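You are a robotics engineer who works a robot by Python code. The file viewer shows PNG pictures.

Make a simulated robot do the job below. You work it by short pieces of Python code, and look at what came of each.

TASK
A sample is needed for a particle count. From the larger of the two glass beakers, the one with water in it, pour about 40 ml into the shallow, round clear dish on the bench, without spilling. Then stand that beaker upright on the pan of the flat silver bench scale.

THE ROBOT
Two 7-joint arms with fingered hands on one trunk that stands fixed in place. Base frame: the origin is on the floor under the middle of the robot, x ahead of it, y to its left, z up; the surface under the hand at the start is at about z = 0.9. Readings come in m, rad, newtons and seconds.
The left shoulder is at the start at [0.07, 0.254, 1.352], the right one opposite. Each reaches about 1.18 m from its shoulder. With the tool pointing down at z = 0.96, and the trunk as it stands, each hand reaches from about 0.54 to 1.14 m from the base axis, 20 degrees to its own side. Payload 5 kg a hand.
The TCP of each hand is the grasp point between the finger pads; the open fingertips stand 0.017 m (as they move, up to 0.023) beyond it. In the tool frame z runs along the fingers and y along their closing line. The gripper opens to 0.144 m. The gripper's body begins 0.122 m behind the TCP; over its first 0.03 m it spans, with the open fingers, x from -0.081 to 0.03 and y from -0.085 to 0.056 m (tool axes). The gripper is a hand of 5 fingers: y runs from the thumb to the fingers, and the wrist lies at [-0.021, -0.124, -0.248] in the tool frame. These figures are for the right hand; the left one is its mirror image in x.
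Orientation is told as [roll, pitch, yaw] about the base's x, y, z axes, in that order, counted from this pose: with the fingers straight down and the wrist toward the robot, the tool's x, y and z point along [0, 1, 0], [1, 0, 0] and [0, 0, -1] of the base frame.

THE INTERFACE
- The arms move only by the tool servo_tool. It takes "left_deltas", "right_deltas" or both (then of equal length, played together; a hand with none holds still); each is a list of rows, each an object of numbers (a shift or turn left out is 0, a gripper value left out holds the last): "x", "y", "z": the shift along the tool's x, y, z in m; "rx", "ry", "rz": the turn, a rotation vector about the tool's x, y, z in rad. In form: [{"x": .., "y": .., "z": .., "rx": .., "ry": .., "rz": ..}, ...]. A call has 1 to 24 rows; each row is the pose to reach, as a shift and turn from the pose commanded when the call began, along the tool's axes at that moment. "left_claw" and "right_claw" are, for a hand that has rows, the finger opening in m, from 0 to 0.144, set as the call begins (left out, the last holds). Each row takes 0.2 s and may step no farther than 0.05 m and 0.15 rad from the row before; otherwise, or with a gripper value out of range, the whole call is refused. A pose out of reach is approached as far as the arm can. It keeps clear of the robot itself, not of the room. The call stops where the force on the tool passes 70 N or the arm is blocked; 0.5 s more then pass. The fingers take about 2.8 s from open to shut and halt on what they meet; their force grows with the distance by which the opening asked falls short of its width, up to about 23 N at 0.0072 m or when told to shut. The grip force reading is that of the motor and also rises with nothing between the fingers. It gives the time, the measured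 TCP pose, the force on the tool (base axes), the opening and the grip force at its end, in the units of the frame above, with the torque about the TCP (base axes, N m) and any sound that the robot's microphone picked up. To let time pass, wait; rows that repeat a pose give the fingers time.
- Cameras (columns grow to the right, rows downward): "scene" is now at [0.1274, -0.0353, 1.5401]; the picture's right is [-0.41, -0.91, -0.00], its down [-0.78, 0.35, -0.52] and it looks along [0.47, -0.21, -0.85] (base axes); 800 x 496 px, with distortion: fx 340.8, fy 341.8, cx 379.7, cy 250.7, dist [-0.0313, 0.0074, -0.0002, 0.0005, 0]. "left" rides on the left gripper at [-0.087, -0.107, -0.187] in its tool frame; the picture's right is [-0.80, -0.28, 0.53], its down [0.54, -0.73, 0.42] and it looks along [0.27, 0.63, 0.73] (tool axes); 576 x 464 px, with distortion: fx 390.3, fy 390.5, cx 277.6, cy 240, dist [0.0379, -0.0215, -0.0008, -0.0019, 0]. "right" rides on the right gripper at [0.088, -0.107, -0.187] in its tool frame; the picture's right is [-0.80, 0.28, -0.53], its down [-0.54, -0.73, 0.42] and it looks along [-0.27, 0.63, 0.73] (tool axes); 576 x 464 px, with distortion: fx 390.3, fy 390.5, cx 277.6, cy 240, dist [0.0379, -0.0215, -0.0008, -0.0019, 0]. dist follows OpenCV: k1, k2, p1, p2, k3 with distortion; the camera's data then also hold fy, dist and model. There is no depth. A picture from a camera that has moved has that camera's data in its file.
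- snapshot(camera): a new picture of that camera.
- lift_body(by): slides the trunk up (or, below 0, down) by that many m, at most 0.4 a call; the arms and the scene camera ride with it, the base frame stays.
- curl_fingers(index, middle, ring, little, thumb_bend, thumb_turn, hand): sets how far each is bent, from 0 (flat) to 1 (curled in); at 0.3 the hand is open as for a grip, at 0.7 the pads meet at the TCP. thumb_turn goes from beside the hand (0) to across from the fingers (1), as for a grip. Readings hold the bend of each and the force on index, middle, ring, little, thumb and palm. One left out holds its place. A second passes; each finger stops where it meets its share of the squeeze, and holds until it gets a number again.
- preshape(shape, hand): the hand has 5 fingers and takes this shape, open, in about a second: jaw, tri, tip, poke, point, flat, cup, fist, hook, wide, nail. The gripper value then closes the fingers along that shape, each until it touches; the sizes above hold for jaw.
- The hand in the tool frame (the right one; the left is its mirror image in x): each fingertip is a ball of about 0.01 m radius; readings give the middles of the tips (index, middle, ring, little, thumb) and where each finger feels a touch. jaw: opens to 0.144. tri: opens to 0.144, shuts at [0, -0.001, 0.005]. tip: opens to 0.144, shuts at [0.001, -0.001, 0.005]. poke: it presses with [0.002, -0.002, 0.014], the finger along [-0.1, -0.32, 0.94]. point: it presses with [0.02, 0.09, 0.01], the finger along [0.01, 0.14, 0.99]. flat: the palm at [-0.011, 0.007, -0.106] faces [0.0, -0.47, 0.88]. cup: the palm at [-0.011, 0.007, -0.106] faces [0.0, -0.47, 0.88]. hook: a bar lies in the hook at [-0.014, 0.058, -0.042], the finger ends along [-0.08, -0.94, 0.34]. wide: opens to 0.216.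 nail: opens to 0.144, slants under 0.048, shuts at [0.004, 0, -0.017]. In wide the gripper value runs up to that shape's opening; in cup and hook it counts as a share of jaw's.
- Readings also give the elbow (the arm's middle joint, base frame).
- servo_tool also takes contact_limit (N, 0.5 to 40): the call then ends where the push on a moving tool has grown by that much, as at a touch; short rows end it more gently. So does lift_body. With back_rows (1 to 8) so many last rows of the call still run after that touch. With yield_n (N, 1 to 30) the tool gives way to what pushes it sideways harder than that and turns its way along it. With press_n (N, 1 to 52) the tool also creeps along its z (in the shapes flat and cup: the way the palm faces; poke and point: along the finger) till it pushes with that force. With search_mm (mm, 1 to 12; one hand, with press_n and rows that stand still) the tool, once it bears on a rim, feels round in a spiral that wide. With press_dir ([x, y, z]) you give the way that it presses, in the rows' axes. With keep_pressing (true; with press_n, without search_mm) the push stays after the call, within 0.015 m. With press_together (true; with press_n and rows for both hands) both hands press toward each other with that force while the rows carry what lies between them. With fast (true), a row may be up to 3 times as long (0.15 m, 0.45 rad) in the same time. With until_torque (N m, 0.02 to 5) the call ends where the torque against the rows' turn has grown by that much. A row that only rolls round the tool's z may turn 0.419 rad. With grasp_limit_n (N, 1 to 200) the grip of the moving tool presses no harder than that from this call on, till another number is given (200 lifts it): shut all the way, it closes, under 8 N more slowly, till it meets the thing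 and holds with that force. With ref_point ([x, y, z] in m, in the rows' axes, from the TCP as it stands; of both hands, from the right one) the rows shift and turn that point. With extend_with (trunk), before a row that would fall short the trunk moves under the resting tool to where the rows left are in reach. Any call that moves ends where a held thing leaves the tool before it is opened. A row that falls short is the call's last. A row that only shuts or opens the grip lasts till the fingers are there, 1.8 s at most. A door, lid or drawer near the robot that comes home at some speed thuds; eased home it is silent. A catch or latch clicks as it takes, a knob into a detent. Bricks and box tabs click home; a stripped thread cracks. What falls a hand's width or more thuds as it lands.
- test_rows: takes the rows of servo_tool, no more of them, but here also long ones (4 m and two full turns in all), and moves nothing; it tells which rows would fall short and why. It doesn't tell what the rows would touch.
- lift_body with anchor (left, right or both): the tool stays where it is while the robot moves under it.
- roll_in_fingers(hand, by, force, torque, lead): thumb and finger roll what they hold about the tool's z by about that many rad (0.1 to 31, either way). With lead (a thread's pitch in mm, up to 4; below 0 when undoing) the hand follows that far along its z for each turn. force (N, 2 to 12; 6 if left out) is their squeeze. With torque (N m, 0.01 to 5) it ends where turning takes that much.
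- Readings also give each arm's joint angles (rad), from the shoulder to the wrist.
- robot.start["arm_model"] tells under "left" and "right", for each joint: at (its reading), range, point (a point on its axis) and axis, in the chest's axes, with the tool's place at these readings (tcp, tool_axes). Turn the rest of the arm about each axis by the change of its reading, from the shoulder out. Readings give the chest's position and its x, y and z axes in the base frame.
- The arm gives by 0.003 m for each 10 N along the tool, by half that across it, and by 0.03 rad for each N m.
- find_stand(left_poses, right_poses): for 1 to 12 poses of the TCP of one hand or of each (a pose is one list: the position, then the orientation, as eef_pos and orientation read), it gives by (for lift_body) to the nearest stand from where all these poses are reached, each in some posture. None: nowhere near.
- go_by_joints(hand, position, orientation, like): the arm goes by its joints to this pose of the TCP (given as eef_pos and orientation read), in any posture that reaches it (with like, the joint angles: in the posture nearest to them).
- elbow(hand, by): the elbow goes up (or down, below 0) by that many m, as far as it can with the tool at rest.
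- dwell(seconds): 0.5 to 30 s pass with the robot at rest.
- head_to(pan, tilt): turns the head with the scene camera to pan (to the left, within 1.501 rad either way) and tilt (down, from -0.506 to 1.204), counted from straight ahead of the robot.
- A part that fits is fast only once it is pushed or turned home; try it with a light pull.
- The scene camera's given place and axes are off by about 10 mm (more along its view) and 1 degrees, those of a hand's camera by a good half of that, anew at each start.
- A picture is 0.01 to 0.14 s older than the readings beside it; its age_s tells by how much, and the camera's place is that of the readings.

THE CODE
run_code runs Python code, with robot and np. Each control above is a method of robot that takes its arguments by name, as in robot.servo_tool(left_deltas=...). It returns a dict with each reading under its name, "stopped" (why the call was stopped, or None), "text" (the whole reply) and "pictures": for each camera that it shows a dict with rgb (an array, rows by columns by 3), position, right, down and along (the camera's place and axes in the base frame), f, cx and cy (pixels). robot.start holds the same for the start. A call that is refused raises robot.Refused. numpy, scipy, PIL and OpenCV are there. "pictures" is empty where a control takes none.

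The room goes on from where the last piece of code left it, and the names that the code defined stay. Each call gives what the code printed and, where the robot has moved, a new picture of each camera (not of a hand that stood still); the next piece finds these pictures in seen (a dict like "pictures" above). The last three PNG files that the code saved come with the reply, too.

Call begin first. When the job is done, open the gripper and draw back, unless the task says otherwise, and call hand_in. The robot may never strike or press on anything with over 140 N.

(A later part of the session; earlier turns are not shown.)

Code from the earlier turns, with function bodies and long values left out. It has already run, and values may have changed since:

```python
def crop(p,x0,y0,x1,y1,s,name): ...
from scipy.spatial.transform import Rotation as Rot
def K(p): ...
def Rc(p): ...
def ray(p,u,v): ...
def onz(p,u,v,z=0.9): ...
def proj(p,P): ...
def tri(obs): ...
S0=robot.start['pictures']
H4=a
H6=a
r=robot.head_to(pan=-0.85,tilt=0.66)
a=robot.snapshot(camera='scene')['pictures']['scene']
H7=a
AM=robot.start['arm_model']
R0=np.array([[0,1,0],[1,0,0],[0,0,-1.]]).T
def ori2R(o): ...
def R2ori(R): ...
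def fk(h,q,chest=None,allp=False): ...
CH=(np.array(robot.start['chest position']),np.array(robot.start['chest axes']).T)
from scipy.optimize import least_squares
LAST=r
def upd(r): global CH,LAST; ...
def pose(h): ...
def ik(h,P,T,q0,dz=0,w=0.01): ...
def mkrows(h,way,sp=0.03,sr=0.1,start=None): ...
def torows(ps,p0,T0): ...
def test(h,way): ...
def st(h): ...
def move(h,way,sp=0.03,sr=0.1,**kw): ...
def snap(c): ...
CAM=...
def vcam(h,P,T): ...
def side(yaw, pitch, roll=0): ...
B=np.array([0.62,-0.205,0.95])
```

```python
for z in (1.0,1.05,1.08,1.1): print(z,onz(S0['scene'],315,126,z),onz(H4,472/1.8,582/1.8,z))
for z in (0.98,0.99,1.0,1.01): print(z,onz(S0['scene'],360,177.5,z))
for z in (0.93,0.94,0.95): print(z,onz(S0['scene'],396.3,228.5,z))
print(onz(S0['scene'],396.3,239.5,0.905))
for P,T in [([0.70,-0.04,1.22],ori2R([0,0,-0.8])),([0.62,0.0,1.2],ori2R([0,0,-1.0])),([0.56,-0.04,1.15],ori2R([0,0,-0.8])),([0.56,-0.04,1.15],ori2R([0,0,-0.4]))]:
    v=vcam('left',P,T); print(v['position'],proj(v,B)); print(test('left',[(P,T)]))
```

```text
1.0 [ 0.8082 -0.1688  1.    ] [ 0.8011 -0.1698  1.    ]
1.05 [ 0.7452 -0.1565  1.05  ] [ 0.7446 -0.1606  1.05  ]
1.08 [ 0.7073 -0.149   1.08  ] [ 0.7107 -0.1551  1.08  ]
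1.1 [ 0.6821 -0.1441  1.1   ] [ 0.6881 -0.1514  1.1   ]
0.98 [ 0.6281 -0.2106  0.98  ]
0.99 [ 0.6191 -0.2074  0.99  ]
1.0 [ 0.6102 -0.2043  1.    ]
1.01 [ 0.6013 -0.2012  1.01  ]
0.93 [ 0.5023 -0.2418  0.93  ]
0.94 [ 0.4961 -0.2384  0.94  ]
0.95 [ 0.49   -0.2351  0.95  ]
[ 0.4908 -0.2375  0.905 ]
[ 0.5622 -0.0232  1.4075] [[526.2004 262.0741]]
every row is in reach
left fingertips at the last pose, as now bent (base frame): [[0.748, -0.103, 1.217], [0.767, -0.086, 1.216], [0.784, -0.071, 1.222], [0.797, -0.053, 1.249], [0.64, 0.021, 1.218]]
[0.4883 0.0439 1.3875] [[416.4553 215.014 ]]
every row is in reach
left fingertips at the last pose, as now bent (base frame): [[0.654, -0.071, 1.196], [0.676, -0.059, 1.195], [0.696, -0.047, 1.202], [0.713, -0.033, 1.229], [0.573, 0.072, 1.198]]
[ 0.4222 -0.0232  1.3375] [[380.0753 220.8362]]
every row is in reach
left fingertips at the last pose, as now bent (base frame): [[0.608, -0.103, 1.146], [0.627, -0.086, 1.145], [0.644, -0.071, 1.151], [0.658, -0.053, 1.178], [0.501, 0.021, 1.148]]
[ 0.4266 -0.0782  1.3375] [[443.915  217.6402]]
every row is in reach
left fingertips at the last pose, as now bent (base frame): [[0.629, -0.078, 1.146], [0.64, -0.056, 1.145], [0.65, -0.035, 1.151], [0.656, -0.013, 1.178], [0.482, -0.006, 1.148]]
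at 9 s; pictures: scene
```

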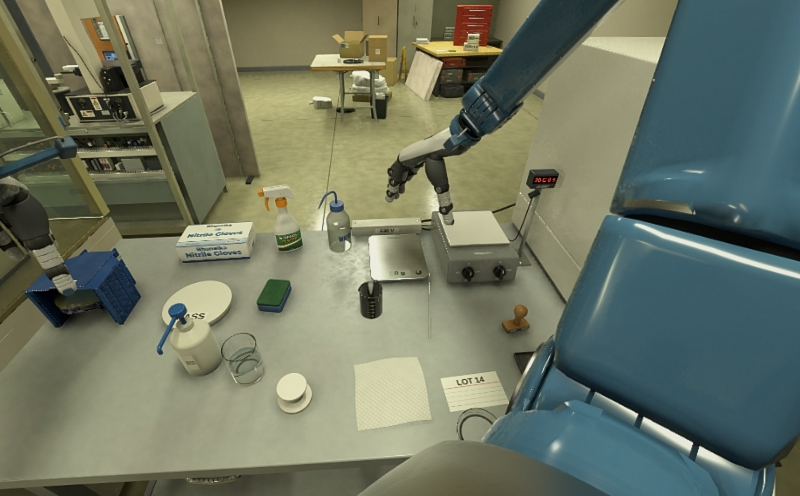

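```python
upd(robot.head_to(pan=-0.42,tilt=0.76))
move('left',[([0.66,-0.02,1.22],ori2R([0,0,-0.6])),([0.56,-0.04,1.15],ori2R([0,0,-0.8]))])
L1=snap('left'); crop(L1,280,110,520,330,5,'a.png')
```

```text
left t 13.7 pos [0.558, -0.0356, 1.1498] ori [0.004, -0.002, -0.798] F [-0.3, 0.2, 0.5] w 0.1436 
  q [1.011, 0.405, -0.852, 2.255, 0.946, -1.737, 0.607] elb [0.4539, 0.4147, 1.14] stop None
at 14 s; pictures: scene, left, a.png
```

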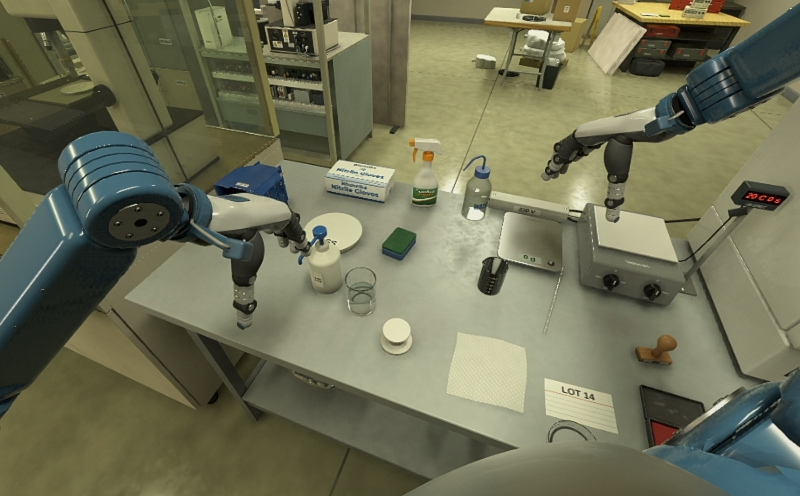

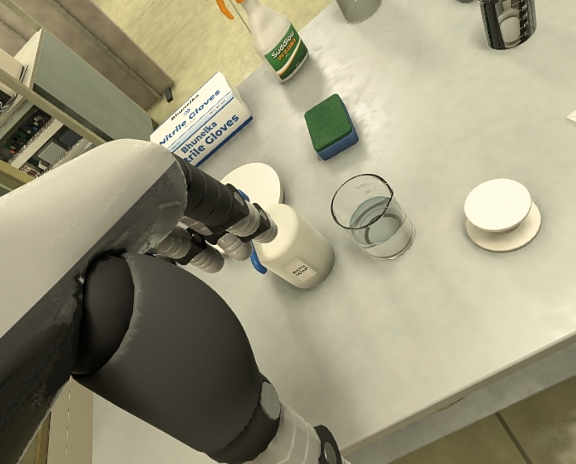

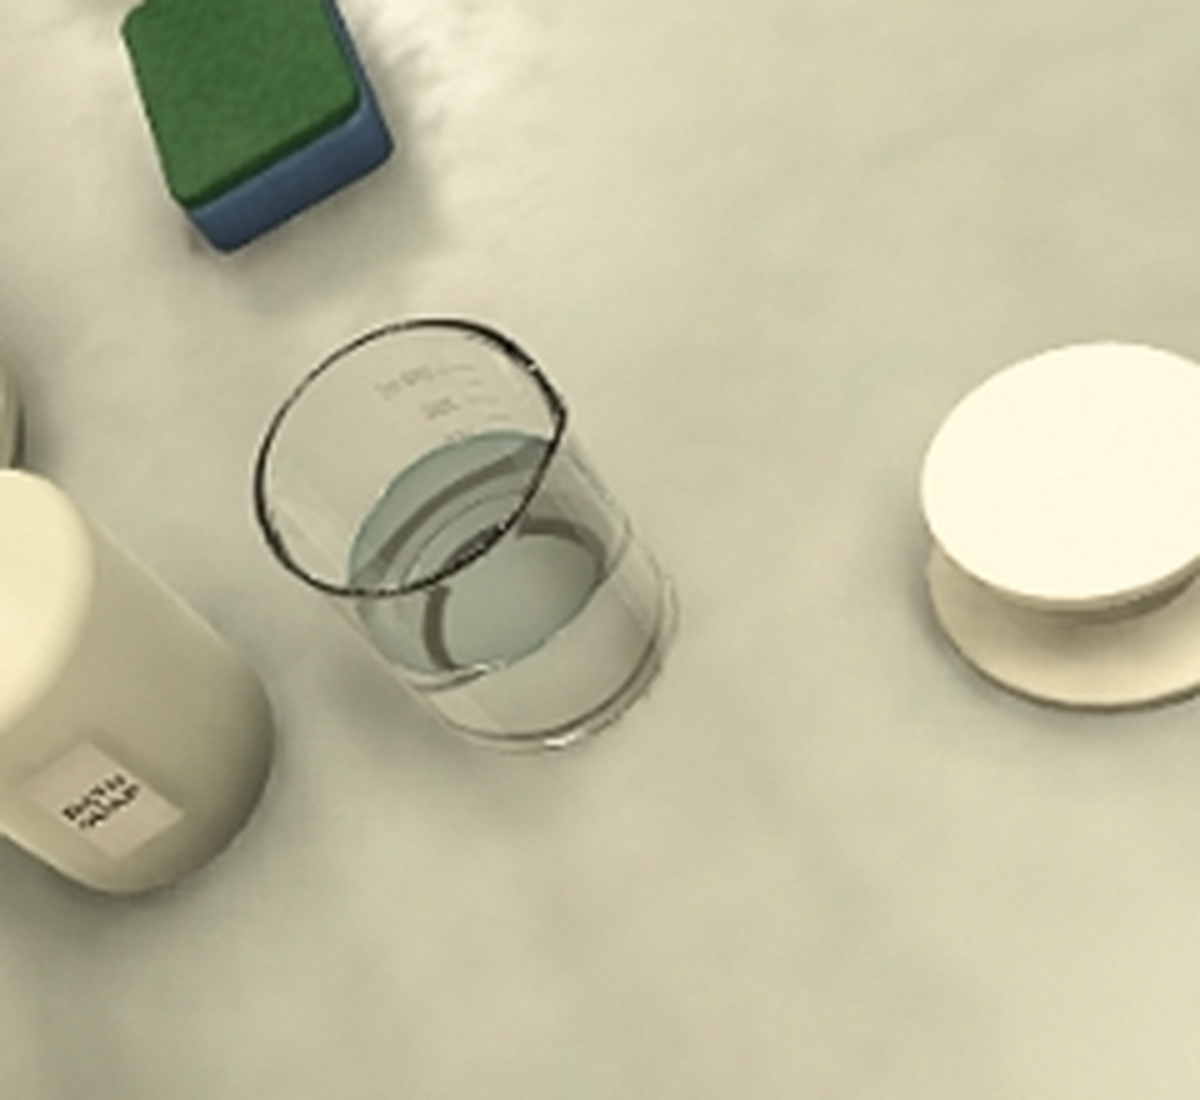

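```python
def fitc(P):
    P=np.array(P)[:,:2];A=np.c_[2*P,np.ones(len(P))];x=np.linalg.lstsq(A,(P**2).sum(1),rcond=None)[0];r=np.sqrt(x[2]+x[0]**2+x[1]**2);return x[:2],r,np.std(np.linalg.norm(P-x[:2],axis=1))
def cp(x0,y0,s,pts): return [(x0+(u+.5)/s-.5,y0+(v+.5)/s-.5) for u,v in pts]
rim=cp(280,110,5,[(258,490),(280,415),(350,345),(430,321),(490,335),(500,535),(420,583),(360,593),(290,565)])
for z in (0.985,0.995,1.005):
    c,r,e=fitc([onz(L1,u,v,z) for u,v in rim]); s=onz(L1,*cp(280,110,5,[(566,412)])[0],z); print(z,c,r,e,s,np.degrees(np.arctan2(s[1]-c[1],s[0]-c[0])),np.linalg.norm(s[:2]-c))
def lookpose(h,C,target,upimg_roll=0,uv=None):
    # camera at C, target on pixel uv; roll about the optical ray in deg (0: picture upright)
    a=np.array(target)-C;a/=np.linalg.norm(a); r=np.cross(a,[0,0,1.]);r/=np.linalg.norm(r);d=np.cross(a,r)
    R=np.array([r,d,a]).T@Rot.from_euler('z',upimg_roll,degrees=True).as_matrix()
    if uv is not None:
        n=np.array([(uv[0]-277.6)/390.3,(uv[1]-240)/390.5,1]);n/=np.linalg.norm(n); ax=np.cross(n,[0,0,1.]); R=R@Rot.from_rotvec(ax/np.linalg.norm(ax)*np.arccos(n[2])).as_matrix()
    T=R@CAM[h][1].T; return np.array(C)-T@CAM[h][0],T
for C,roll,uv in [([0.45,-0.1,1.15],0,(450,300)),([0.45,-0.1,1.15],30,(480,330)),([0.42,-0.1,1.05],0,(480,300)),([0.42,-0.1,1.05],-30,(480,300))]:
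    P,T=lookpose('left',np.array(C),[0.62,-0.205,0.95],roll,uv); print(P,R2ori(T),P+T@[0.021,-0.124,-0.248]); print(test('left',[(P,T)]))
```

```text
0.985 [ 0.6329 -0.2083] 0.03483682912711442 0.0004765134742799571 [ 0.5967 -0.2208  0.985 ] -160.98448898778335 0.03830920859817486
0.995 [ 0.6269 -0.203 ] 0.0338465838420885 0.0004629684636409609 [ 0.5917 -0.2152  0.995 ] -160.98448898778327 0.037220260087709726
1.005 [ 0.6208 -0.1977] 0.032856338557070694 0.0004494234530019152 [ 0.5866 -0.2095  1.005 ] -160.98448898778292 0.0361313115772491
[ 0.6173 -0.0949  0.9876] [-0.4002 -0.3181 -0.0123] [0.4321 0.0234 1.158 ]
every row is in reach
left fingertips at the last pose, as now bent (base frame): [[0.694, -0.11, 1.013], [0.699, -0.087, 1.003], [0.701, -0.063, 1.0], [0.694, -0.033, 1.015], [0.539, -0.098, 0.96]]
[ 0.6542 -0.1186  1.0387] [-0.0015 -0.5085 -0.5278] [0.4671 0.0153 1.195 ]
every row is in reach
left fingertips at the last pose, as now bent (base frame): [[0.713, -0.167, 1.075], [0.727, -0.146, 1.075], [0.737, -0.125, 1.08], [0.734, -0.098, 1.102], [0.593, -0.086, 0.997]]
[ 0.6308 -0.0918  0.9505] [-0.6098 -0.6365  0.2102] [0.3889 0.0194 1.0306]
every row is in reach
left fingertips at the last pose, as now bent (base frame): [[0.696, -0.092, 1.001], [0.702, -0.07, 0.989], [0.703, -0.047, 0.983], [0.688, -0.016, 0.989], [0.567, -0.11, 0.901]]
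[ 0.6023 -0.1023  0.9045] [-0.9477 -0.2652  0.5772] [ 0.3574 -0.0068  0.9952]
every row is in reach
left fingertips at the last pose, as now bent (base frame): [[0.672, -0.072, 0.931], [0.67, -0.057, 0.911], [0.664, -0.039, 0.897], [0.643, -0.011, 0.894], [0.537, -0.151, 0.883]]
at 14 s; pictures: scene
```

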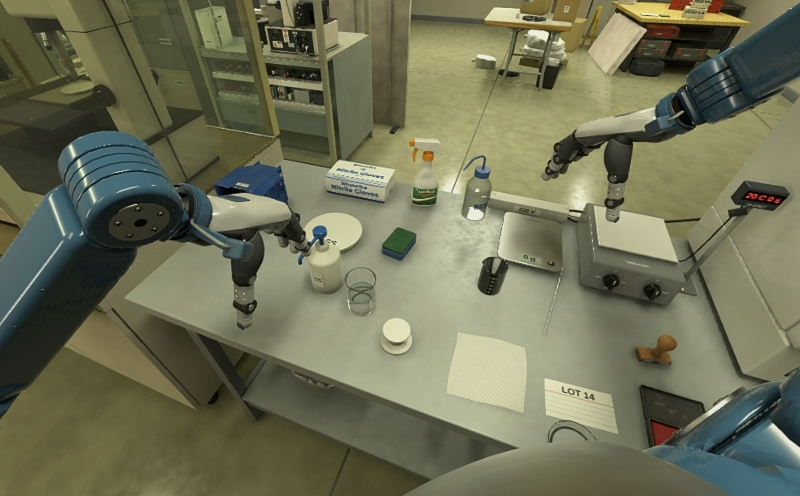

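```python
lo,hi=np.array(AM['right']['range']).T
def Rz(d): return Rot.from_euler('z',d,degrees=True).as_matrix()
def tiltR(az,th): 
    ax=np.array([-np.sin(np.radians(az)),np.cos(np.radians(az)),0]); return Rot.from_rotvec(ax*np.radians(th)).as_matrix()
def iksols(h,P,T,dz,n=14,seed=0):
    rng=np.random.default_rng(seed);out=[]
    for i in range(n):
        q0=np.array([0.3,0.7,-0.3,1.6,0,0,0])+rng.normal(size=7)*[.5,.4,.6,.3,1.4,1,1.4]
        q,e=ik(h,np.array(P),T,q0,dz,w=0.002)
        if e<0.002:
            pts=fk(h,q,(CH[0]+[0,0,dz],CH[1]),True)[2]; out.append((np.minimum(q-lo,hi-q).min(),q,pts[3],pts[5]))
    out.sort(key=lambda x:-x[0]); return out
for dz in (0,0.15):
  for name,P,T in [('g75',[0.625,-0.205,0.966],side(75,30)),('g10',[0.625,-0.28,0.966],side(10,30)),('dish60',[0.19,-0.47,1.0],side(60,30)),('pour60',[0.185,-0.46,0.99],tiltR(120,68)@side(60,30)),('scale0',[0.63,-0.74,0.985],side(0,30))]:
    s=iksols('right',P,T,dz,n=8); print(dz,name,len(s))
    for x in s[:3]: print('   ',round(x[0],2),x[1].round(2),x[2].round(2),x[3].round(2))
upd(robot.head_to(pan=-1.45,tilt=0.5)); a=snap('scene');H8=a; crop(a,0,0,800,496,1.5,'a.png')
upd(robot.head_to(pan=-0.42,tilt=0.76))
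```

```text
0 g75 8
    0.36 [-0.08  0.08  0.28  2.15  0.91 -1.21  0.5 ] [ 0.07 -0.3   0.89] [ 0.45 -0.39  1.07]
    0.36 [ 0.23  1.19 -0.75  2.15  0.24 -0.32  2.04] [ 0.14 -0.68  1.17] [ 0.45 -0.39  1.07]
    0.36 [-0.14  0.74 -0.13  2.15  0.9  -0.64  1.05] [ 0.06 -0.57  1.  ] [ 0.45 -0.39  1.07]
0 g10 7
    0.19 [ 0.04  0.65 -0.64  2.32 -0.58 -1.6   2.49] [ 0.11 -0.52  0.97] [ 0.38 -0.2   1.07]
    0.19 [-0.04  0.56 -0.54  2.32 -0.62 -1.53  2.39] [ 0.08 -0.49  0.95] [ 0.38 -0.2   1.07]
    0.19 [-0.24  0.   -0.15  2.32 -0.72 -1.13  1.88] [-0.01 -0.25  0.89] [ 0.38 -0.2   1.07]
0 dish60 8
    0.23 [-0.11  2.   -1.76  2.28  1.24  1.33  0.87] [ 0.08 -0.69  1.51] [-0.03 -0.6   1.11]
    0.23 [-0.57  1.99 -1.44  2.28  1.33  1.52  0.81] [ 0.16 -0.69  1.48] [-0.03 -0.6   1.11]
    0.23 [-0.64 -0.12  1.39  2.28  1.79 -1.58  0.07] [-0.21 -0.23  0.97] [-0.03 -0.6   1.11]
0 pour60 7
    0.21 [ 0.28  1.73 -2.24  2.3  -1.94 -1.8   2.6 ] [ 0.04 -0.72  1.39] [-0.09 -0.51  1.03]
    0.11 [-0.37  1.69 -1.65  2.3   1.23  1.89 -0.58] [ 0.07 -0.72  1.37] [-0.09 -0.51  1.03]
    0.1 [ 2.67  1.45  1.58  2.3   1.23  1.91 -0.59] [ 0.08 -0.72  1.37] [-0.09 -0.51  1.03]
0 scale0 5
    0.55 [-0.21  0.49  0.54  1.96  0.05 -0.92  1.77] [ 0.01 -0.49  0.95] [ 0.4  -0.62  1.09]
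    0.55 [-0.22  0.51  0.54  1.96  0.04 -0.92  1.79] [ 0.01 -0.5   0.96] [ 0.4  -0.62  1.09]
    0.55 [-0.26  0.57  0.5   1.96  0.03 -0.91  1.89] [-0.   -0.52  0.97] [ 0.4  -0.62  1.09]
0.15 g75 8
    0.64 [-0.14  0.73 -0.33  1.88  1.04 -0.34  0.79] [ 0.05 -0.56  1.15] [ 0.45 -0.39  1.07]
    0.64 [-0.13  0.75 -0.35  1.88  1.02 -0.32  0.82] [ 0.06 -0.56  1.15] [ 0.45 -0.39  1.07]
    0.64 [ 0.12  1.   -0.79  1.88 -0.11 -0.14  2.18] [ 0.13 -0.63  1.23] [ 0.45 -0.39  1.07]
0.15 g10 7
    0.48 [-0.31  0.1  -0.2   2.03  2.25  0.93 -0.87] [-0.04 -0.29  1.05] [ 0.38 -0.2   1.07]
    0.48 [-0.3   0.13 -0.23  2.03  2.26  0.96 -0.84] [-0.04 -0.31  1.05] [ 0.38 -0.2   1.07]
    0.38 [-0.14  0.51 -0.57  2.03 -0.79 -1.28  2.62] [ 0.04 -0.46  1.08] [ 0.38 -0.2   1.07]
0.15 dish60 8
    0.49 [-0.32  1.66 -1.5   2.02  1.35  1.3   0.8 ] [ 0.07 -0.72  1.51] [-0.03 -0.6   1.11]
    0.46 [-0.69  1.67 -1.16  2.02  1.37  1.34  0.79] [ 0.09 -0.72  1.5 ] [-0.03 -0.6   1.11]
    0.35 [ 0.46  1.69 -2.22  2.02  1.29  1.22  0.82] [ 0.04 -0.72  1.52] [-0.03 -0.6   1.11]
0.15 pour60 7
    0.32 [ 2.22  1.77  2.25  1.98  1.26  1.69 -0.48] [-0.01 -0.71  1.41] [-0.09 -0.51  1.03]
    0.27 [-0.7   1.39 -1.14  1.98  1.29  1.74 -0.5 ] [ 0.01 -0.71  1.41] [-0.09 -0.51  1.03]
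    0.17 [-0.99  1.36 -0.82  1.98  1.25  1.67 -0.48] [-0.02 -0.71  1.41] [-0.09 -0.51  1.03]
0.15 scale0 7
    0.8 [-0.26  0.45  0.41  1.71 -0.17 -0.62  2.  ] [-0.   -0.47  1.09] [ 0.4  -0.62  1.09]
    0.72 [-0.18  0.32  0.53  1.71 -0.07 -0.6   1.72] [ 0.02 -0.42  1.07] [ 0.4  -0.62  1.09]
    0.68 [-0.16  0.28  0.56  1.71 -0.04 -0.6   1.64] [ 0.03 -0.4   1.06] [ 0.4  -0.62  1.09]
at 17 s; pictures: scene, a.png
```

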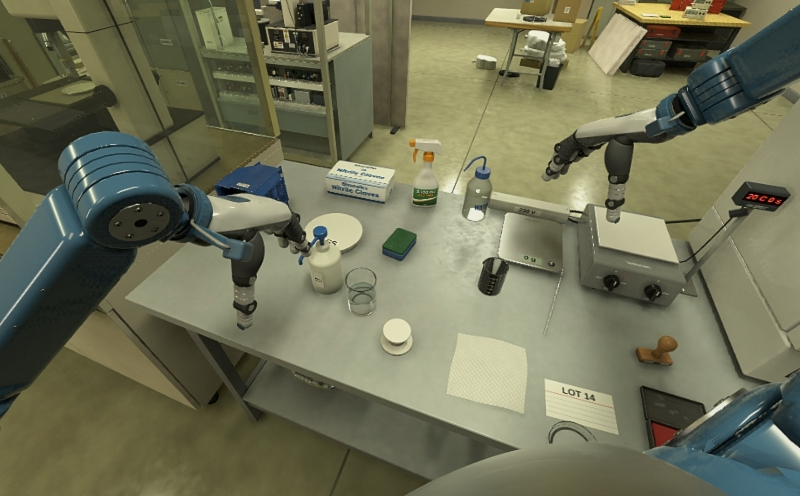

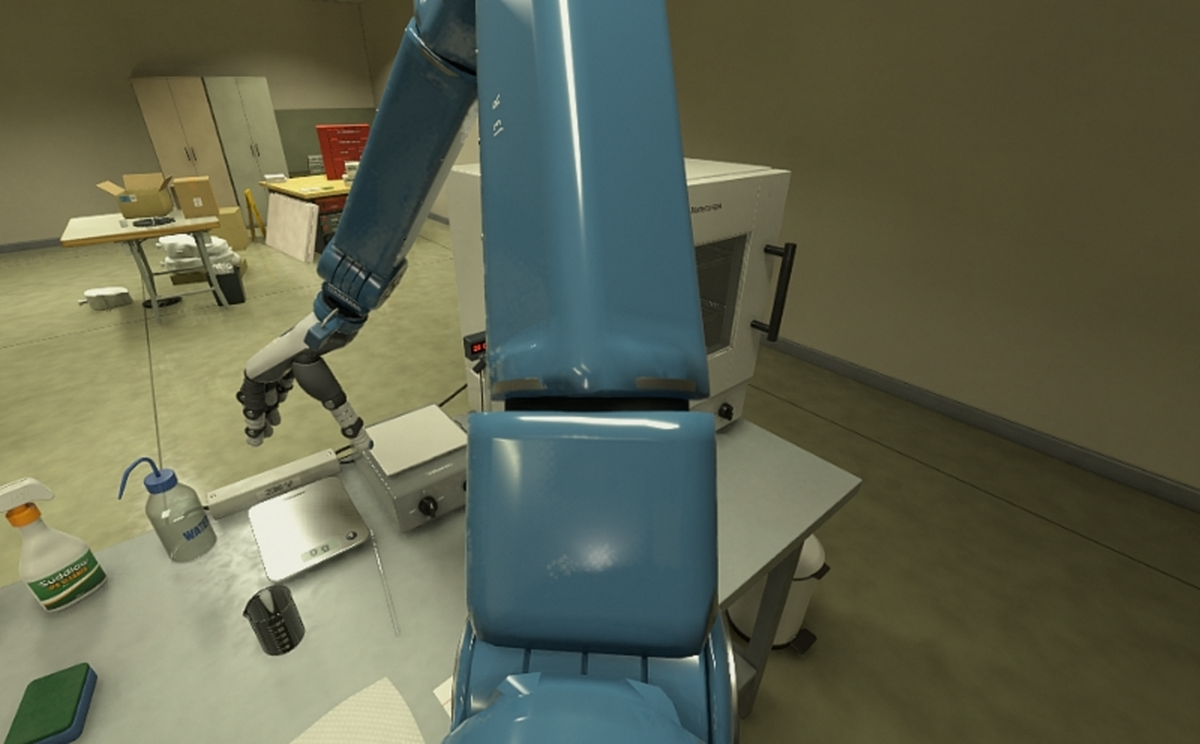

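```python
import time
def ik2(h,P,T,q0,dz=0,wm=0.003):
    lo,hi=np.array(AM[h]['range']).T; ch=(CH[0]+[0,0,dz],CH[1]); q=np.array(q0,float)
    for it in range(60):
        p,t,pts,axs=fk(h,q,ch,True)
        e=np.r_[P-p,0.3*Rot.from_matrix(T@t.T).as_rotvec()]
        J=np.r_[np.cross(axs,p-pts).T,0.3*axs.T]
        Jp=J.T@np.linalg.inv(J@J.T+1e-4*np.eye(6))
        g=np.clip(0.5-(q-lo),0,None)-np.clip(0.5-(hi-q),0,None)
        dq=Jp@e+(np.eye(7)-Jp@J)@g*0.5
        dq*=min(1,0.3/np.abs(dq).max()); q=np.clip(q+dq,lo,hi)
        if np.abs(dq).max()<2e-3: break
    return q,np.linalg.norm(e),pts
D=np.array([0.165,-0.427,0.9])
def pourpose(psi,al,th,lipz,pitch=30):
    az=psi+90-al; s=np.array([np.cos(np.radians(az)),np.sin(np.radians(az)),0]); R=tiltR(az,th)
    lip=D-0.012*s+[0,0,lipz]; return lip-R@(0.038*s+[0,0,0.03]),R@side(psi,pitch)
t0=time.time()
for dz in (0.15,0.3,0.42):
  for psi in (-90,-60,-30,0,30,60,90):
    best=None
    for q0 in ([-0.3,0.7,-0.2,1.8,0,-0.8,1.5],[-0.3,0.9,-0.5,1.8,1.3,1.0,0.5],[-0.3,0.4,0.5,1.8,0,-1.2,1.5]):
        q=q0;ms=[];E=[]
        for th,lz in ((0,0.13),(35,0.1),(70,0.055)):
            q,e,pts=ik2('right',*pourpose(psi,35,th,lz),q,dz); ms.append(np.minimum(q-lo,hi-q).min() if e<0.003 else -1);E.append((q.round(2),pts[3].round(2),pts[5].round(2)))
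        if best is None or min(ms)>best[0]: best=(min(ms),E)
    print(dz,psi,round(best[0],2),*best[1][0],'|',*best[1][2])
print(time.time()-t0)
```

```text
0.15 -90 -1 [-0.67 -0.4   0.02  2.27 -1.43 -1.95  3.  ] [-0.17 -0.07  1.14] [ 0.25 -0.18  1.1 ] | [-0.33 -0.4   0.36  2.04 -1.82 -2.01  1.68] [-0.04 -0.08  1.08] [ 0.34 -0.27  1.05]
0.15 -60 0.09 [-1.   -0.08 -0.21  2.36  1.82  1.75 -0.04] [-0.3  -0.21  1.22] [ 0.11 -0.17  1.11] | [-0.71 -0.31  0.    2.15  1.44  1.9  -1.37] [-0.19 -0.11  1.14] [ 0.22 -0.17  1.04]
0.15 -30 -1 [-1.15 -0.02 -0.07  2.38 -1.4  -1.14  3.  ] [-0.34 -0.24  1.28] [ 0.05 -0.23  1.1 ] | [-0.99 -0.02 -0.18  2.21 -1.65 -1.67  1.94] [-0.3  -0.24  1.22] [ 0.09 -0.18  1.04]
0.15 0 0.01 [-0.8   1.25 -1.1   2.29  1.98  1.91  0.56] [-0.05 -0.69  1.37] [-0.09 -0.34  1.11] | [-1.12  0.55 -0.39  2.21  1.56  1.71 -0.98] [-0.28 -0.49  1.3 ] [-0.02 -0.25  1.04]
0.15 30 0.09 [-0.67  1.5  -1.29  2.16  1.71  1.64  0.66] [ 0.04 -0.72  1.44] [-0.1  -0.48  1.11] | [-0.85  1.17 -0.95  2.13  1.6   1.91 -0.75] [-0.07 -0.67  1.35] [-0.09 -0.37  1.04]
0.15 60 0.28 [-0.66  1.67 -1.2   2.02  1.36  1.35  0.79] [ 0.09 -0.72  1.51] [-0.03 -0.61  1.11] | [-0.69  1.41 -1.17  2.    1.37  1.73 -0.57] [ 0.01 -0.71  1.41] [-0.08 -0.5   1.04]
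0.15 90 0.5 [-0.66  1.75 -0.98  1.89  0.9   1.1   1.03] [ 0.12 -0.72  1.54] [ 0.08 -0.68  1.11] | [-0.58  1.54 -1.16  1.87  1.02  1.49 -0.33] [ 0.06 -0.72  1.46] [-0.01 -0.62  1.04]
0.3 -90 -1 [-0.58 -0.4   0.18  1.9  -1.32 -1.79  3.  ] [-0.14 -0.08  1.27] [ 0.25 -0.19  1.1 ] | [-0.24 -0.4   0.51  1.64 -1.62 -2.01  2.04] [-0.   -0.09  1.22] [ 0.34 -0.28  1.04]
0.3 -60 0.12 [-0.86 -0.04 -0.17  1.97  1.92  1.69  0.21] [-0.26 -0.23  1.32] [ 0.11 -0.17  1.11] | [-0.58 -0.29  0.09  1.74  1.57  1.87 -1.07] [-0.15 -0.13  1.26] [ 0.22 -0.17  1.04]
0.3 -30 0.19 [-0.95  0.49 -0.48  1.98  1.99  1.65  0.39] [-0.25 -0.46  1.38] [-0.01 -0.23  1.11] | [-0.82 -0.03 -0.13  1.8   1.54  1.65 -0.96] [-0.25 -0.23  1.31] [ 0.09 -0.18  1.04]
0.3 0 0.24 [-0.76  0.98 -0.95  1.91  1.97  1.66  0.61] [-0.11 -0.63  1.43] [-0.09 -0.34  1.11] | [-0.91  0.42 -0.41  1.79  1.56  1.62 -0.79] [-0.25 -0.43  1.36] [-0.02 -0.25  1.04]
0.3 30 0.34 [-0.66  1.2  -1.12  1.8   1.69  1.43  0.72] [-0.04 -0.68  1.49] [-0.1  -0.48  1.11] | [-0.8   0.86 -0.8   1.72  1.54  1.67 -0.6 ] [-0.14 -0.59  1.41] [-0.09 -0.37  1.04]
0.3 60 0.47 [-0.66  1.32 -1.    1.66  1.23  1.14  0.9 ] [-0.   -0.7   1.53] [-0.03 -0.61  1.11] | [-0.66  1.09 -0.99  1.61  1.28  1.54 -0.41] [-0.07 -0.65  1.45] [-0.08 -0.5   1.04]
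0.3 90 0.49 [-0.66  1.33 -0.74  1.54  0.52  0.94  1.3 ] [ 0.01 -0.7   1.53] [ 0.08 -0.68  1.11] | [-0.66  1.16 -0.83  1.47  0.78  1.34 -0.11] [-0.04 -0.67  1.47] [-0.01 -0.62  1.04]
0.42 -90 -1 [-0.43 -0.4   0.33  1.54 -1.3  -1.64  3.  ] [-0.08 -0.08  1.36] [ 0.24 -0.19  1.1 ] | [-0.06 -0.4   0.73  1.21 -1.58 -1.9   2.34] [ 0.07 -0.09  1.33] [ 0.34 -0.26  1.04]
0.42 -60 0.15 [-0.7  -0.01 -0.18  1.61  1.99  1.63  0.41] [-0.21 -0.24  1.39] [ 0.11 -0.16  1.11] | [-0.42 -0.25  0.16  1.34  1.66  1.84 -0.81] [-0.09 -0.15  1.34] [ 0.22 -0.17  1.04]
0.42 -30 0.36 [-0.77  0.41 -0.54  1.62  2.01  1.56  0.55] [-0.21 -0.42  1.44] [-0.01 -0.23  1.11] | [-0.64 -0.04 -0.11  1.4   1.57  1.65 -0.74] [-0.18 -0.23  1.38] [ 0.09 -0.18  1.04]
0.42 0 0.42 [-0.66  0.77 -0.91  1.55  1.92  1.48  0.7 ] [-0.13 -0.56  1.48] [-0.09 -0.34  1.11] | [-0.73  0.29 -0.4   1.39  1.51  1.55 -0.59] [-0.21 -0.37  1.41] [-0.02 -0.25  1.04]
0.42 30 0.47 [-0.66  0.92 -0.91  1.44  1.52  1.22  0.83] [-0.1  -0.61  1.52] [-0.1  -0.48  1.11] | [-0.67  0.62 -0.73  1.32  1.43  1.53 -0.42] [-0.16 -0.51  1.45] [-0.09 -0.37  1.04]
0.42 60 0.49 [-0.6   1.01 -0.84  1.29  0.94  1.02  1.11] [-0.06 -0.64  1.54] [-0.03 -0.61  1.11] | [-0.64  0.75 -0.72  1.18  1.    1.38 -0.17] [-0.13 -0.56  1.47] [-0.08 -0.5   1.04]
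0.42 90 0.6 [-0.33  1.08 -1.    1.15  0.38  1.03  1.4 ] [ 0.01 -0.65  1.53] [ 0.08 -0.68  1.11] | [-0.55  0.8  -0.63  1.02  0.42  1.36  0.16] [-0.08 -0.58  1.47] [-0.01 -0.62  1.04]
4.340134382247925
at 17 s; pictures: none, as the robot has not moved
```

```python
cands=[([0.52,-0.17,1.10],ori2R([0,0,-0.1])),([0.52,-0.2,1.12],ori2R([0,0,-1.2])),([0.42,-0.28,1.12],ori2R([0,0,-1.7])),([0.38,-0.33,1.12],ori2R([0,0,-2.0])),([0.56,-0.02,1.06],ori2R([0,-0.35,-0.8]))]
for P,T in cands:
    v=vcam('left',P,T); print(v['position'],proj(v,[B,D]).round()); print(test('left',[(P,T)]))
```

```text
[ 0.4038 -0.2459  1.2875] [[   348.    263.]
 [-27733. -13545.]]
every row is in reach
left fingertips at the last pose, as now bent (base frame): [[0.6, -0.19, 1.097], [0.603, -0.165, 1.096], [0.607, -0.142, 1.102], [0.606, -0.12, 1.129], [0.437, -0.164, 1.099]]
[ 0.3997 -0.1309  1.3075] [[285. 376.]
 [773.  71.]]
every row is in reach
left fingertips at the last pose, as now bent (base frame): [[0.541, -0.282, 1.117], [0.564, -0.273, 1.116], [0.586, -0.266, 1.122], [0.606, -0.255, 1.149], [0.49, -0.125, 1.119]]
[ 0.3475 -0.1616  1.3075] [[242. 584.]
 [506. 136.]]
every row is in reach
left fingertips at the last pose, as now bent (base frame): [[0.4, -0.362, 1.118], [0.425, -0.366, 1.117], [0.447, -0.37, 1.123], [0.47, -0.37, 1.15], [0.431, -0.2, 1.119]]
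[ 0.3458 -0.1955  1.3075] [[305. 776.]
 [441. 179.]]
every row is in reach
left fingertips at the last pose, as now bent (base frame): [[0.337, -0.402, 1.118], [0.36, -0.414, 1.117], [0.38, -0.424, 1.123], [0.402, -0.43, 1.15], [0.414, -0.257, 1.119]]
[0.382  0.0382 1.199 ] [[  394.   220.]
 [-1788.   858.]]
every row is in reach
left fingertips at the last pose, as now bent (base frame): [[0.608, -0.085, 1.085], [0.627, -0.069, 1.084], [0.643, -0.052, 1.09], [0.65, -0.028, 1.114], [0.507, 0.032, 1.03]]
at 17 s; pictures: scene
```

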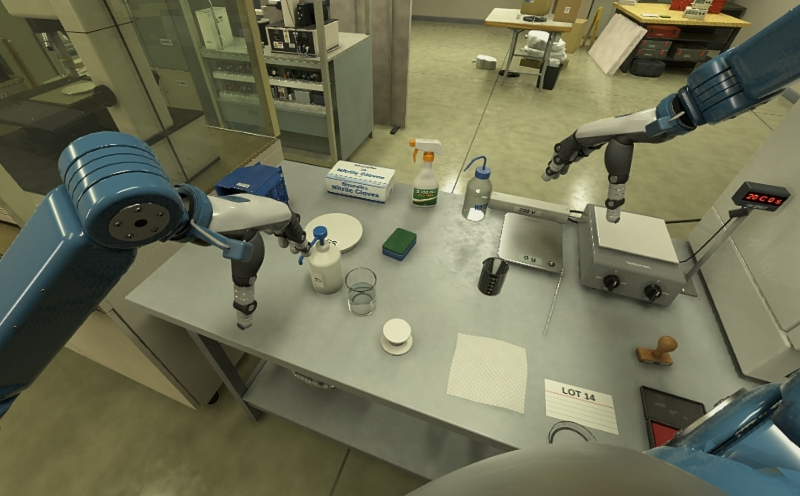

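```python
move('left',[([0.53,-0.02,1.07],ori2R([0,-0.35,-0.8]))]); L2=snap('left')
move('left',[([0.52,-0.1,1.12],ori2R([0,0,-0.4])),([0.52,-0.17,1.10],ori2R([0,0,0.0]))]); L3=snap('left')
move('left',[([0.5,-0.2,1.13],ori2R([0,0,-1.0])),([0.40,-0.32,1.11],ori2R([0,0,-1.9]))]); L4=snap('left')
def cropat(p,P,hw,s,name):
    u,v=proj(p,P)[0].round().astype(int); crop(p,u-hw,v-hw,u+hw,v+hw,s,name); print(name,'origin',u-hw,v-hw,'scale',s); return u-hw,v-hw
o2=cropat(L2,B,80,6,'a.png');o3=cropat(L3,B,80,6,'b.png');o4=cropat(L4,D,80,6,'c.png')
```

```text
left t 18.3 pos [0.5284, -0.0219, 1.0688] ori [-0.003, -0.357, -0.798] F [-1.1, 0.3, -0.3] w 0.1437 
  q [0.621, 0.628, -0.86, 2.482, 0.539, -1.278, 0.557] elb [0.3183, 0.5082, 1.0456] stop None
left t 20.7 pos [0.5212, -0.1698, 1.1033] ori [0.012, 0.005, 0.003] F [0.3, 0.1, 0.0] w 0.1437 
  q [1.34, 0.07, -1.393, 2.087, 0.791, -2.025, 1.747] elb [0.5275, 0.25, 1.2517] stop None
left t 25.2 pos [0.4, -0.3216, 1.1078] ori [0.002, -0.004, -1.907] F [-0.4, 0.3, -0.3] w 0.1437 
  q [1.473, -0.002, -1.477, 1.848, 1.541, -1.038, -0.077] elb [0.534, 0.2204, 1.3118] stop None
a.png origin 292 150 scale 6
b.png origin 280 182 scale 6
c.png origin 386 76 scale 6
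at 25 s; pictures: scene, left, a.png, b.png, c.png
```

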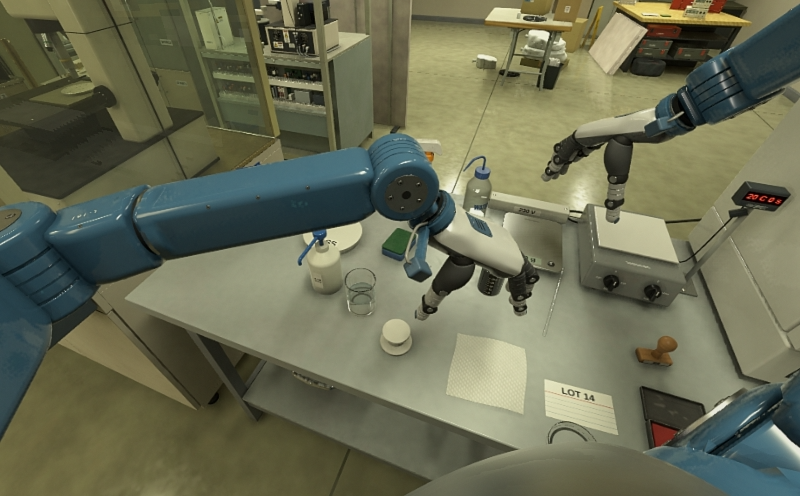

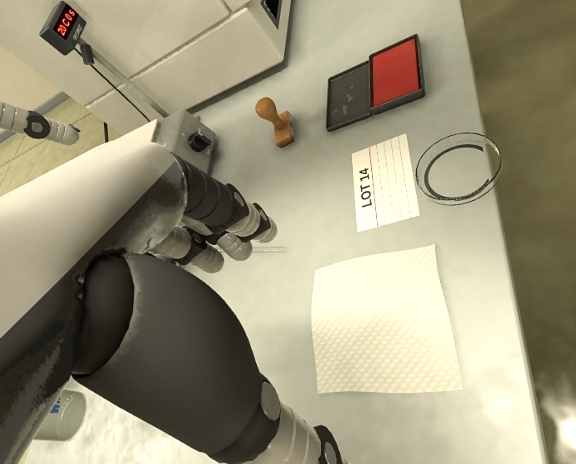

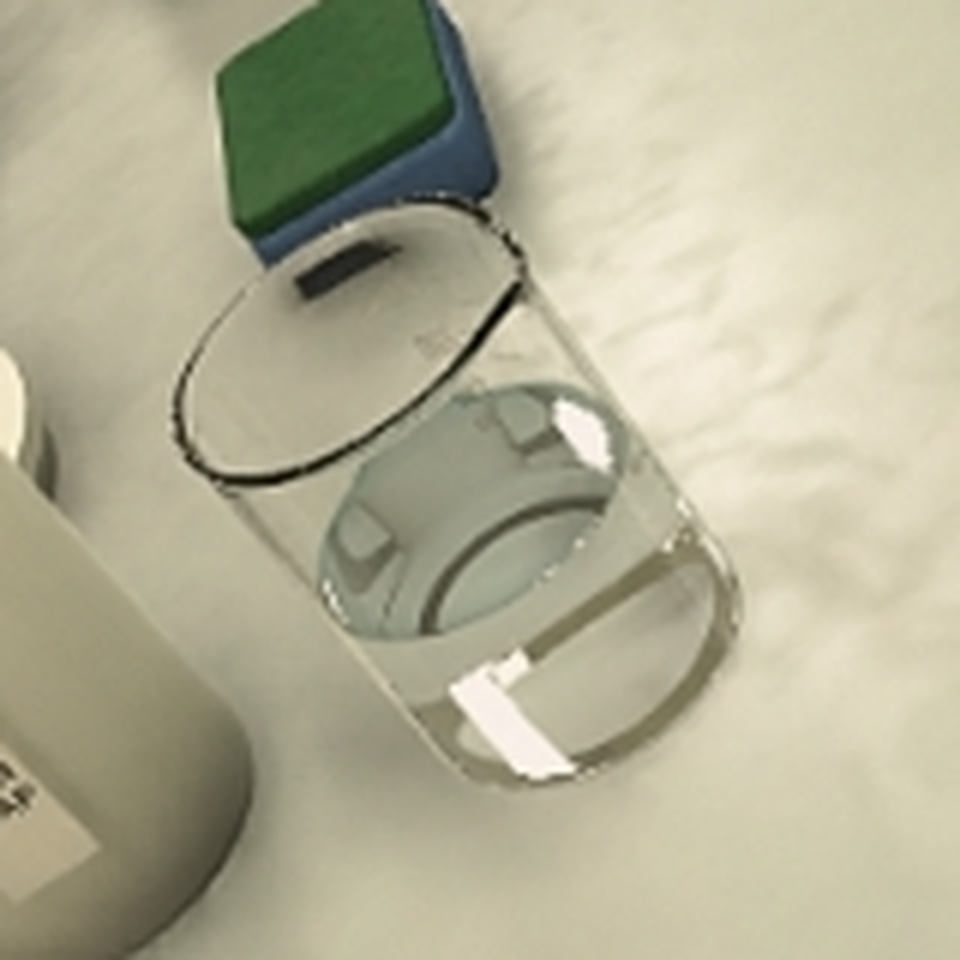

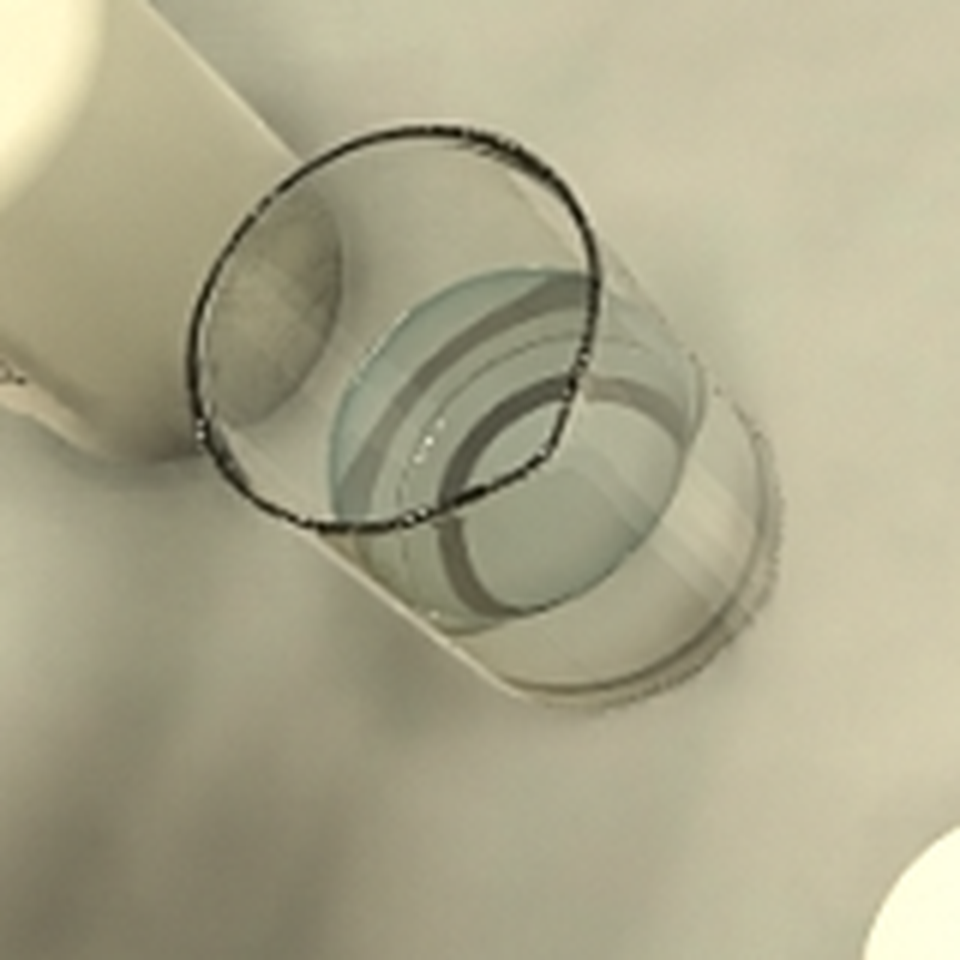

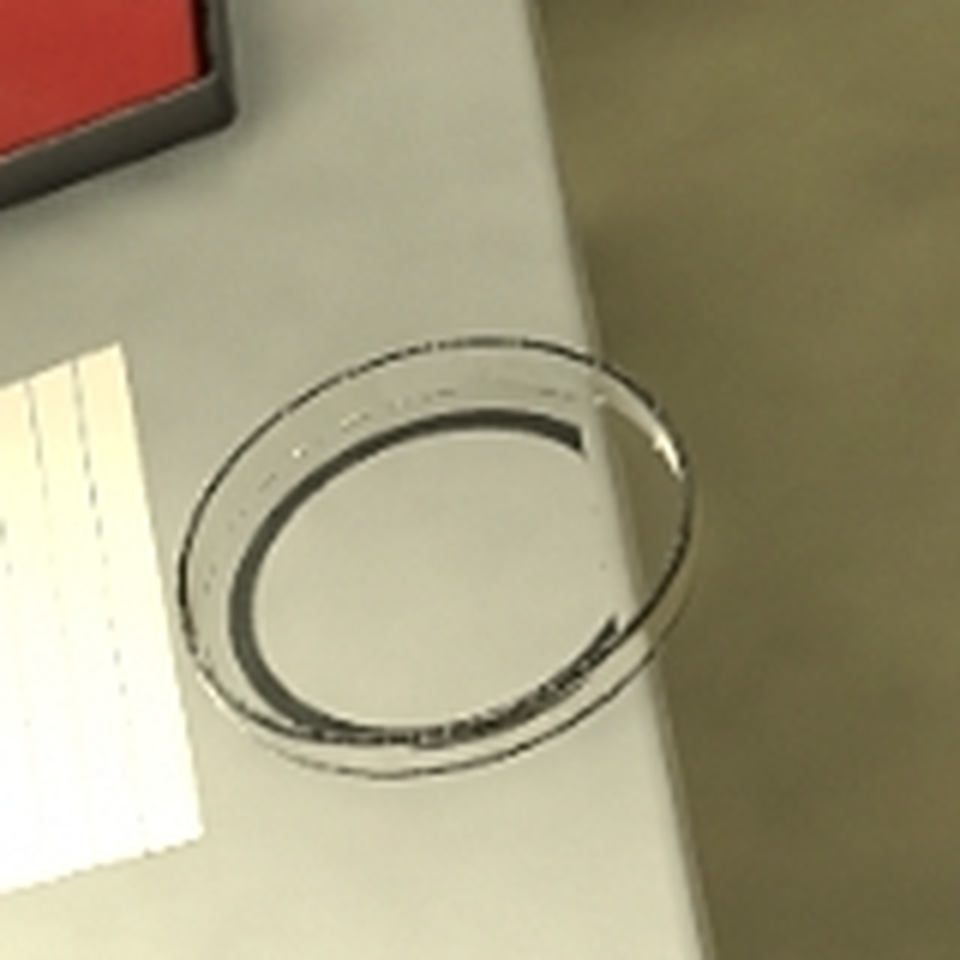

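```python
def circ(c,r,n=180,R=np.eye(3)):
    t=np.linspace(0,2*np.pi,n); return np.array(c)+(np.c_[r*np.cos(t),r*np.sin(t),0*t])@R.T
def cdist(p,c,r,pts,R=np.eye(3)):
    uv=proj(p,circ(c,r,361,R)); out=[]
    for q in pts:
        a=uv[:-1];d=uv[1:]-a;t=np.clip(((np.array(q)-a)*d).sum(1)/(d*d).sum(1),0,1);e=np.array(q)-(a+t[:,None]*d);i=np.argmin((e*e).sum(1))
        out.append(np.sign(d[i,0]*e[i,1]-d[i,1]*e[i,0])*np.linalg.norm(e[i]))
    return np.array(out)
def fit3(obs,x0):
    s=least_squares(lambda x:np.concatenate([cdist(p,x[:3],x[3],pts) for p,pts in obs]),x0,x_scale=0.001,diff_step=1e-4); return s.x,np.sqrt(np.mean(s.fun**2))
rim2=cp(*o2,6,[(178,420),(200,345),(250,285),(330,228),(430,198),(490,215),(400,415),(320,462),(250,481),(200,467)])
rim3=cp(*o3,6,[(191,380),(215,275),(280,190),(360,143),(430,130),(520,155),(580,215),(340,528),(270,508),(215,455)])
print('rim',fit3([(L1,rim),(L2,rim2),(L3,rim3)],[0.625,-0.2,0.995,0.034]))
w1=cp(280,110,5,[(350,570),(375,500),(430,452),(500,431),(545,436),(595,590),(540,645),(430,675)])
w2=cp(*o2,6,[(318,560),(350,480),(420,420),(530,382),(590,398),(612,497),(545,577),(450,628),(390,640)])
w3=cp(*o3,6,[(329,460),(360,370),(430,298),(530,266),(580,272),(685,460),(630,550),(540,608),(460,630)])
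print('water',fit3([(L1,w1),(L2,w2),(L3,w3)],[0.625,-0.2,0.95,0.032]))
b1=cp(280,110,5,[(500,750),(560,747),(630,712),(672,655),(681,610)])
b2=cp(*o2,6,[(490,783),(550,788),(640,755),(712,690),(743,615)])
b3=cp(*o3,6,[(540,705),(600,712),(690,682),(755,615),(785,530),(775,460)])
print('foot',fit3([(L1,b1),(L2,b2),(L3,b3)],[0.625,-0.2,0.9,0.034]))
print('spout',tri([(L1,*cp(280,110,5,[(566,412)])[0]),(L2,*cp(*o2,6,[(524,277)])[0]),(L3,*cp(*o3,6,[(549,455)])[0])]))
dr=cp(*o4,6,[(181,585),(215,480),(290,405),(380,358),(480,341),(590,360),(660,415),(690,490),(670,580),(600,660),(500,720),(400,738),(290,725),(210,670)])
for z in (0.912,0.916,0.92): print('dish',z,fitc([onz(L4,u,v,z) for u,v in dr]))
db=cp(*o4,6,[(290,762),(380,777),(480,763),(570,722),(640,668)])
print(fitc([onz(L4,u,v,0.9) for u,v in db]))
crop(L4,300,110,520,410,4,'a.png')
```

```text
rim (array([ 0.6326, -0.2085,  0.986 ,  0.0346]), np.float64(0.5071444066699432))
water (array([ 0.632 , -0.2085,  0.9389,  0.0328]), np.float64(0.6559518445557774))
foot (array([ 0.6312, -0.2094,  0.8952,  0.0351]), np.float64(0.5697111950323759))
spout (array([ 0.5975, -0.2208,  0.9842]), [array([-0.5,  0.3]), array([ 0.7, -0.3]), array([-0.2, -0.1])])
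dish 0.912 (array([ 0.1844, -0.4219]), np.float64(0.04242313019682613), np.float64(0.0003429660276340046))
dish 0.916 (array([ 0.1862, -0.4195]), np.float64(0.04197902519607558), np.float64(0.00033937570020522534))
dish 0.92 (array([ 0.1879, -0.4171]), np.float64(0.0415349201953241), np.float64(0.00033578537277643793))
(array([ 0.1837, -0.4247]), np.float64(0.04514842590234283), np.float64(0.00010854681987305158))
at 25 s; pictures: a.png
```

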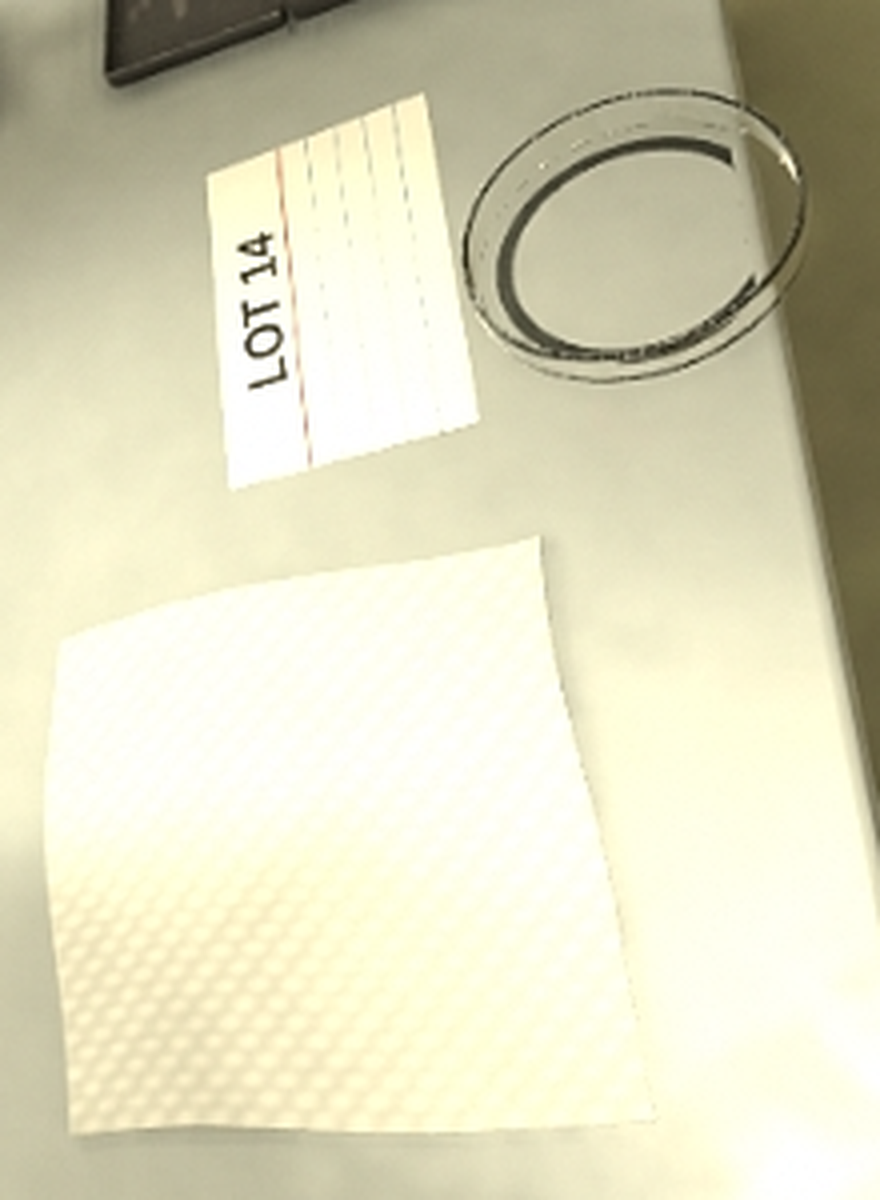

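```python
ZB=0.894
sp=[onz(L1,u,v,ZB+.004) for u,v in cp(280,110,5,[(275,740),(245,825),(180,878),(130,892)])]+[onz(L2,u,v,ZB+.004) for u,v in cp(*o2,6,[(255,775),(230,860),(170,925)])]+[onz(L3,u,v,ZB+.004) for u,v in cp(*o3,6,[(130,463),(75,448),(185,452)])]
print('soap',fitc(sp))
print('sponge',[onz(L1,u,v,ZB) for u,v in cp(280,110,5,[(225,253),(392,152)])])
for z in (0.93,0.935,0.94): print('spool top',z,fitc([onz(L1,u,v,z) for u,v in cp(280,110,5,[(921,490),(980,385),(1100,343),(1180,358),(1070,600),(970,570)])]))
print('spool foot',fitc([onz(L1,u,v,ZB) for u,v in cp(280,110,5,[(930,600),(985,675),(1090,710),(1190,695)])]))
move('left',[([0.42,-0.30,1.09],ori2R([0,0,-2.45]))]); L5=snap('left')
o5=cropat(L5,[0.185,-0.422,0.9],110,4,'a.png')
```

```text
soap (array([ 0.7263, -0.1532]), np.float64(0.03621237706140349), np.float64(0.0022808096228658444))
sponge [array([ 0.7727, -0.325 ,  0.894 ]), array([ 0.7252, -0.3611,  0.894 ])]
spool top 0.93 (array([ 0.5093, -0.2434]), np.float64(0.03035690856665561), np.float64(0.00020683399532917985))
spool top 0.935 (array([ 0.5082, -0.2407]), np.float64(0.029983790221442912), np.float64(0.00020429178791362917))
spool top 0.94 (array([ 0.507 , -0.2379]), np.float64(0.029610671876228744), np.float64(0.0002017495804980734))
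spool foot (array([ 0.5072, -0.2414]), np.float64(0.03700421280251482), np.float64(8.230804045972522e-05))
left t 26.8 pos [0.4197, -0.2994, 1.0918] ori [0.006, -0.006, -2.454] F [-0.3, -0.1, 0.0] w 0.1437 
  q [1.473, -0.035, -1.497, 1.649, 1.946, -1.192, -0.855] elb [0.5336, 0.2026, 1.3102] stop None
a.png origin 223 63 scale 4
at 27 s; pictures: scene, left, a.png
```

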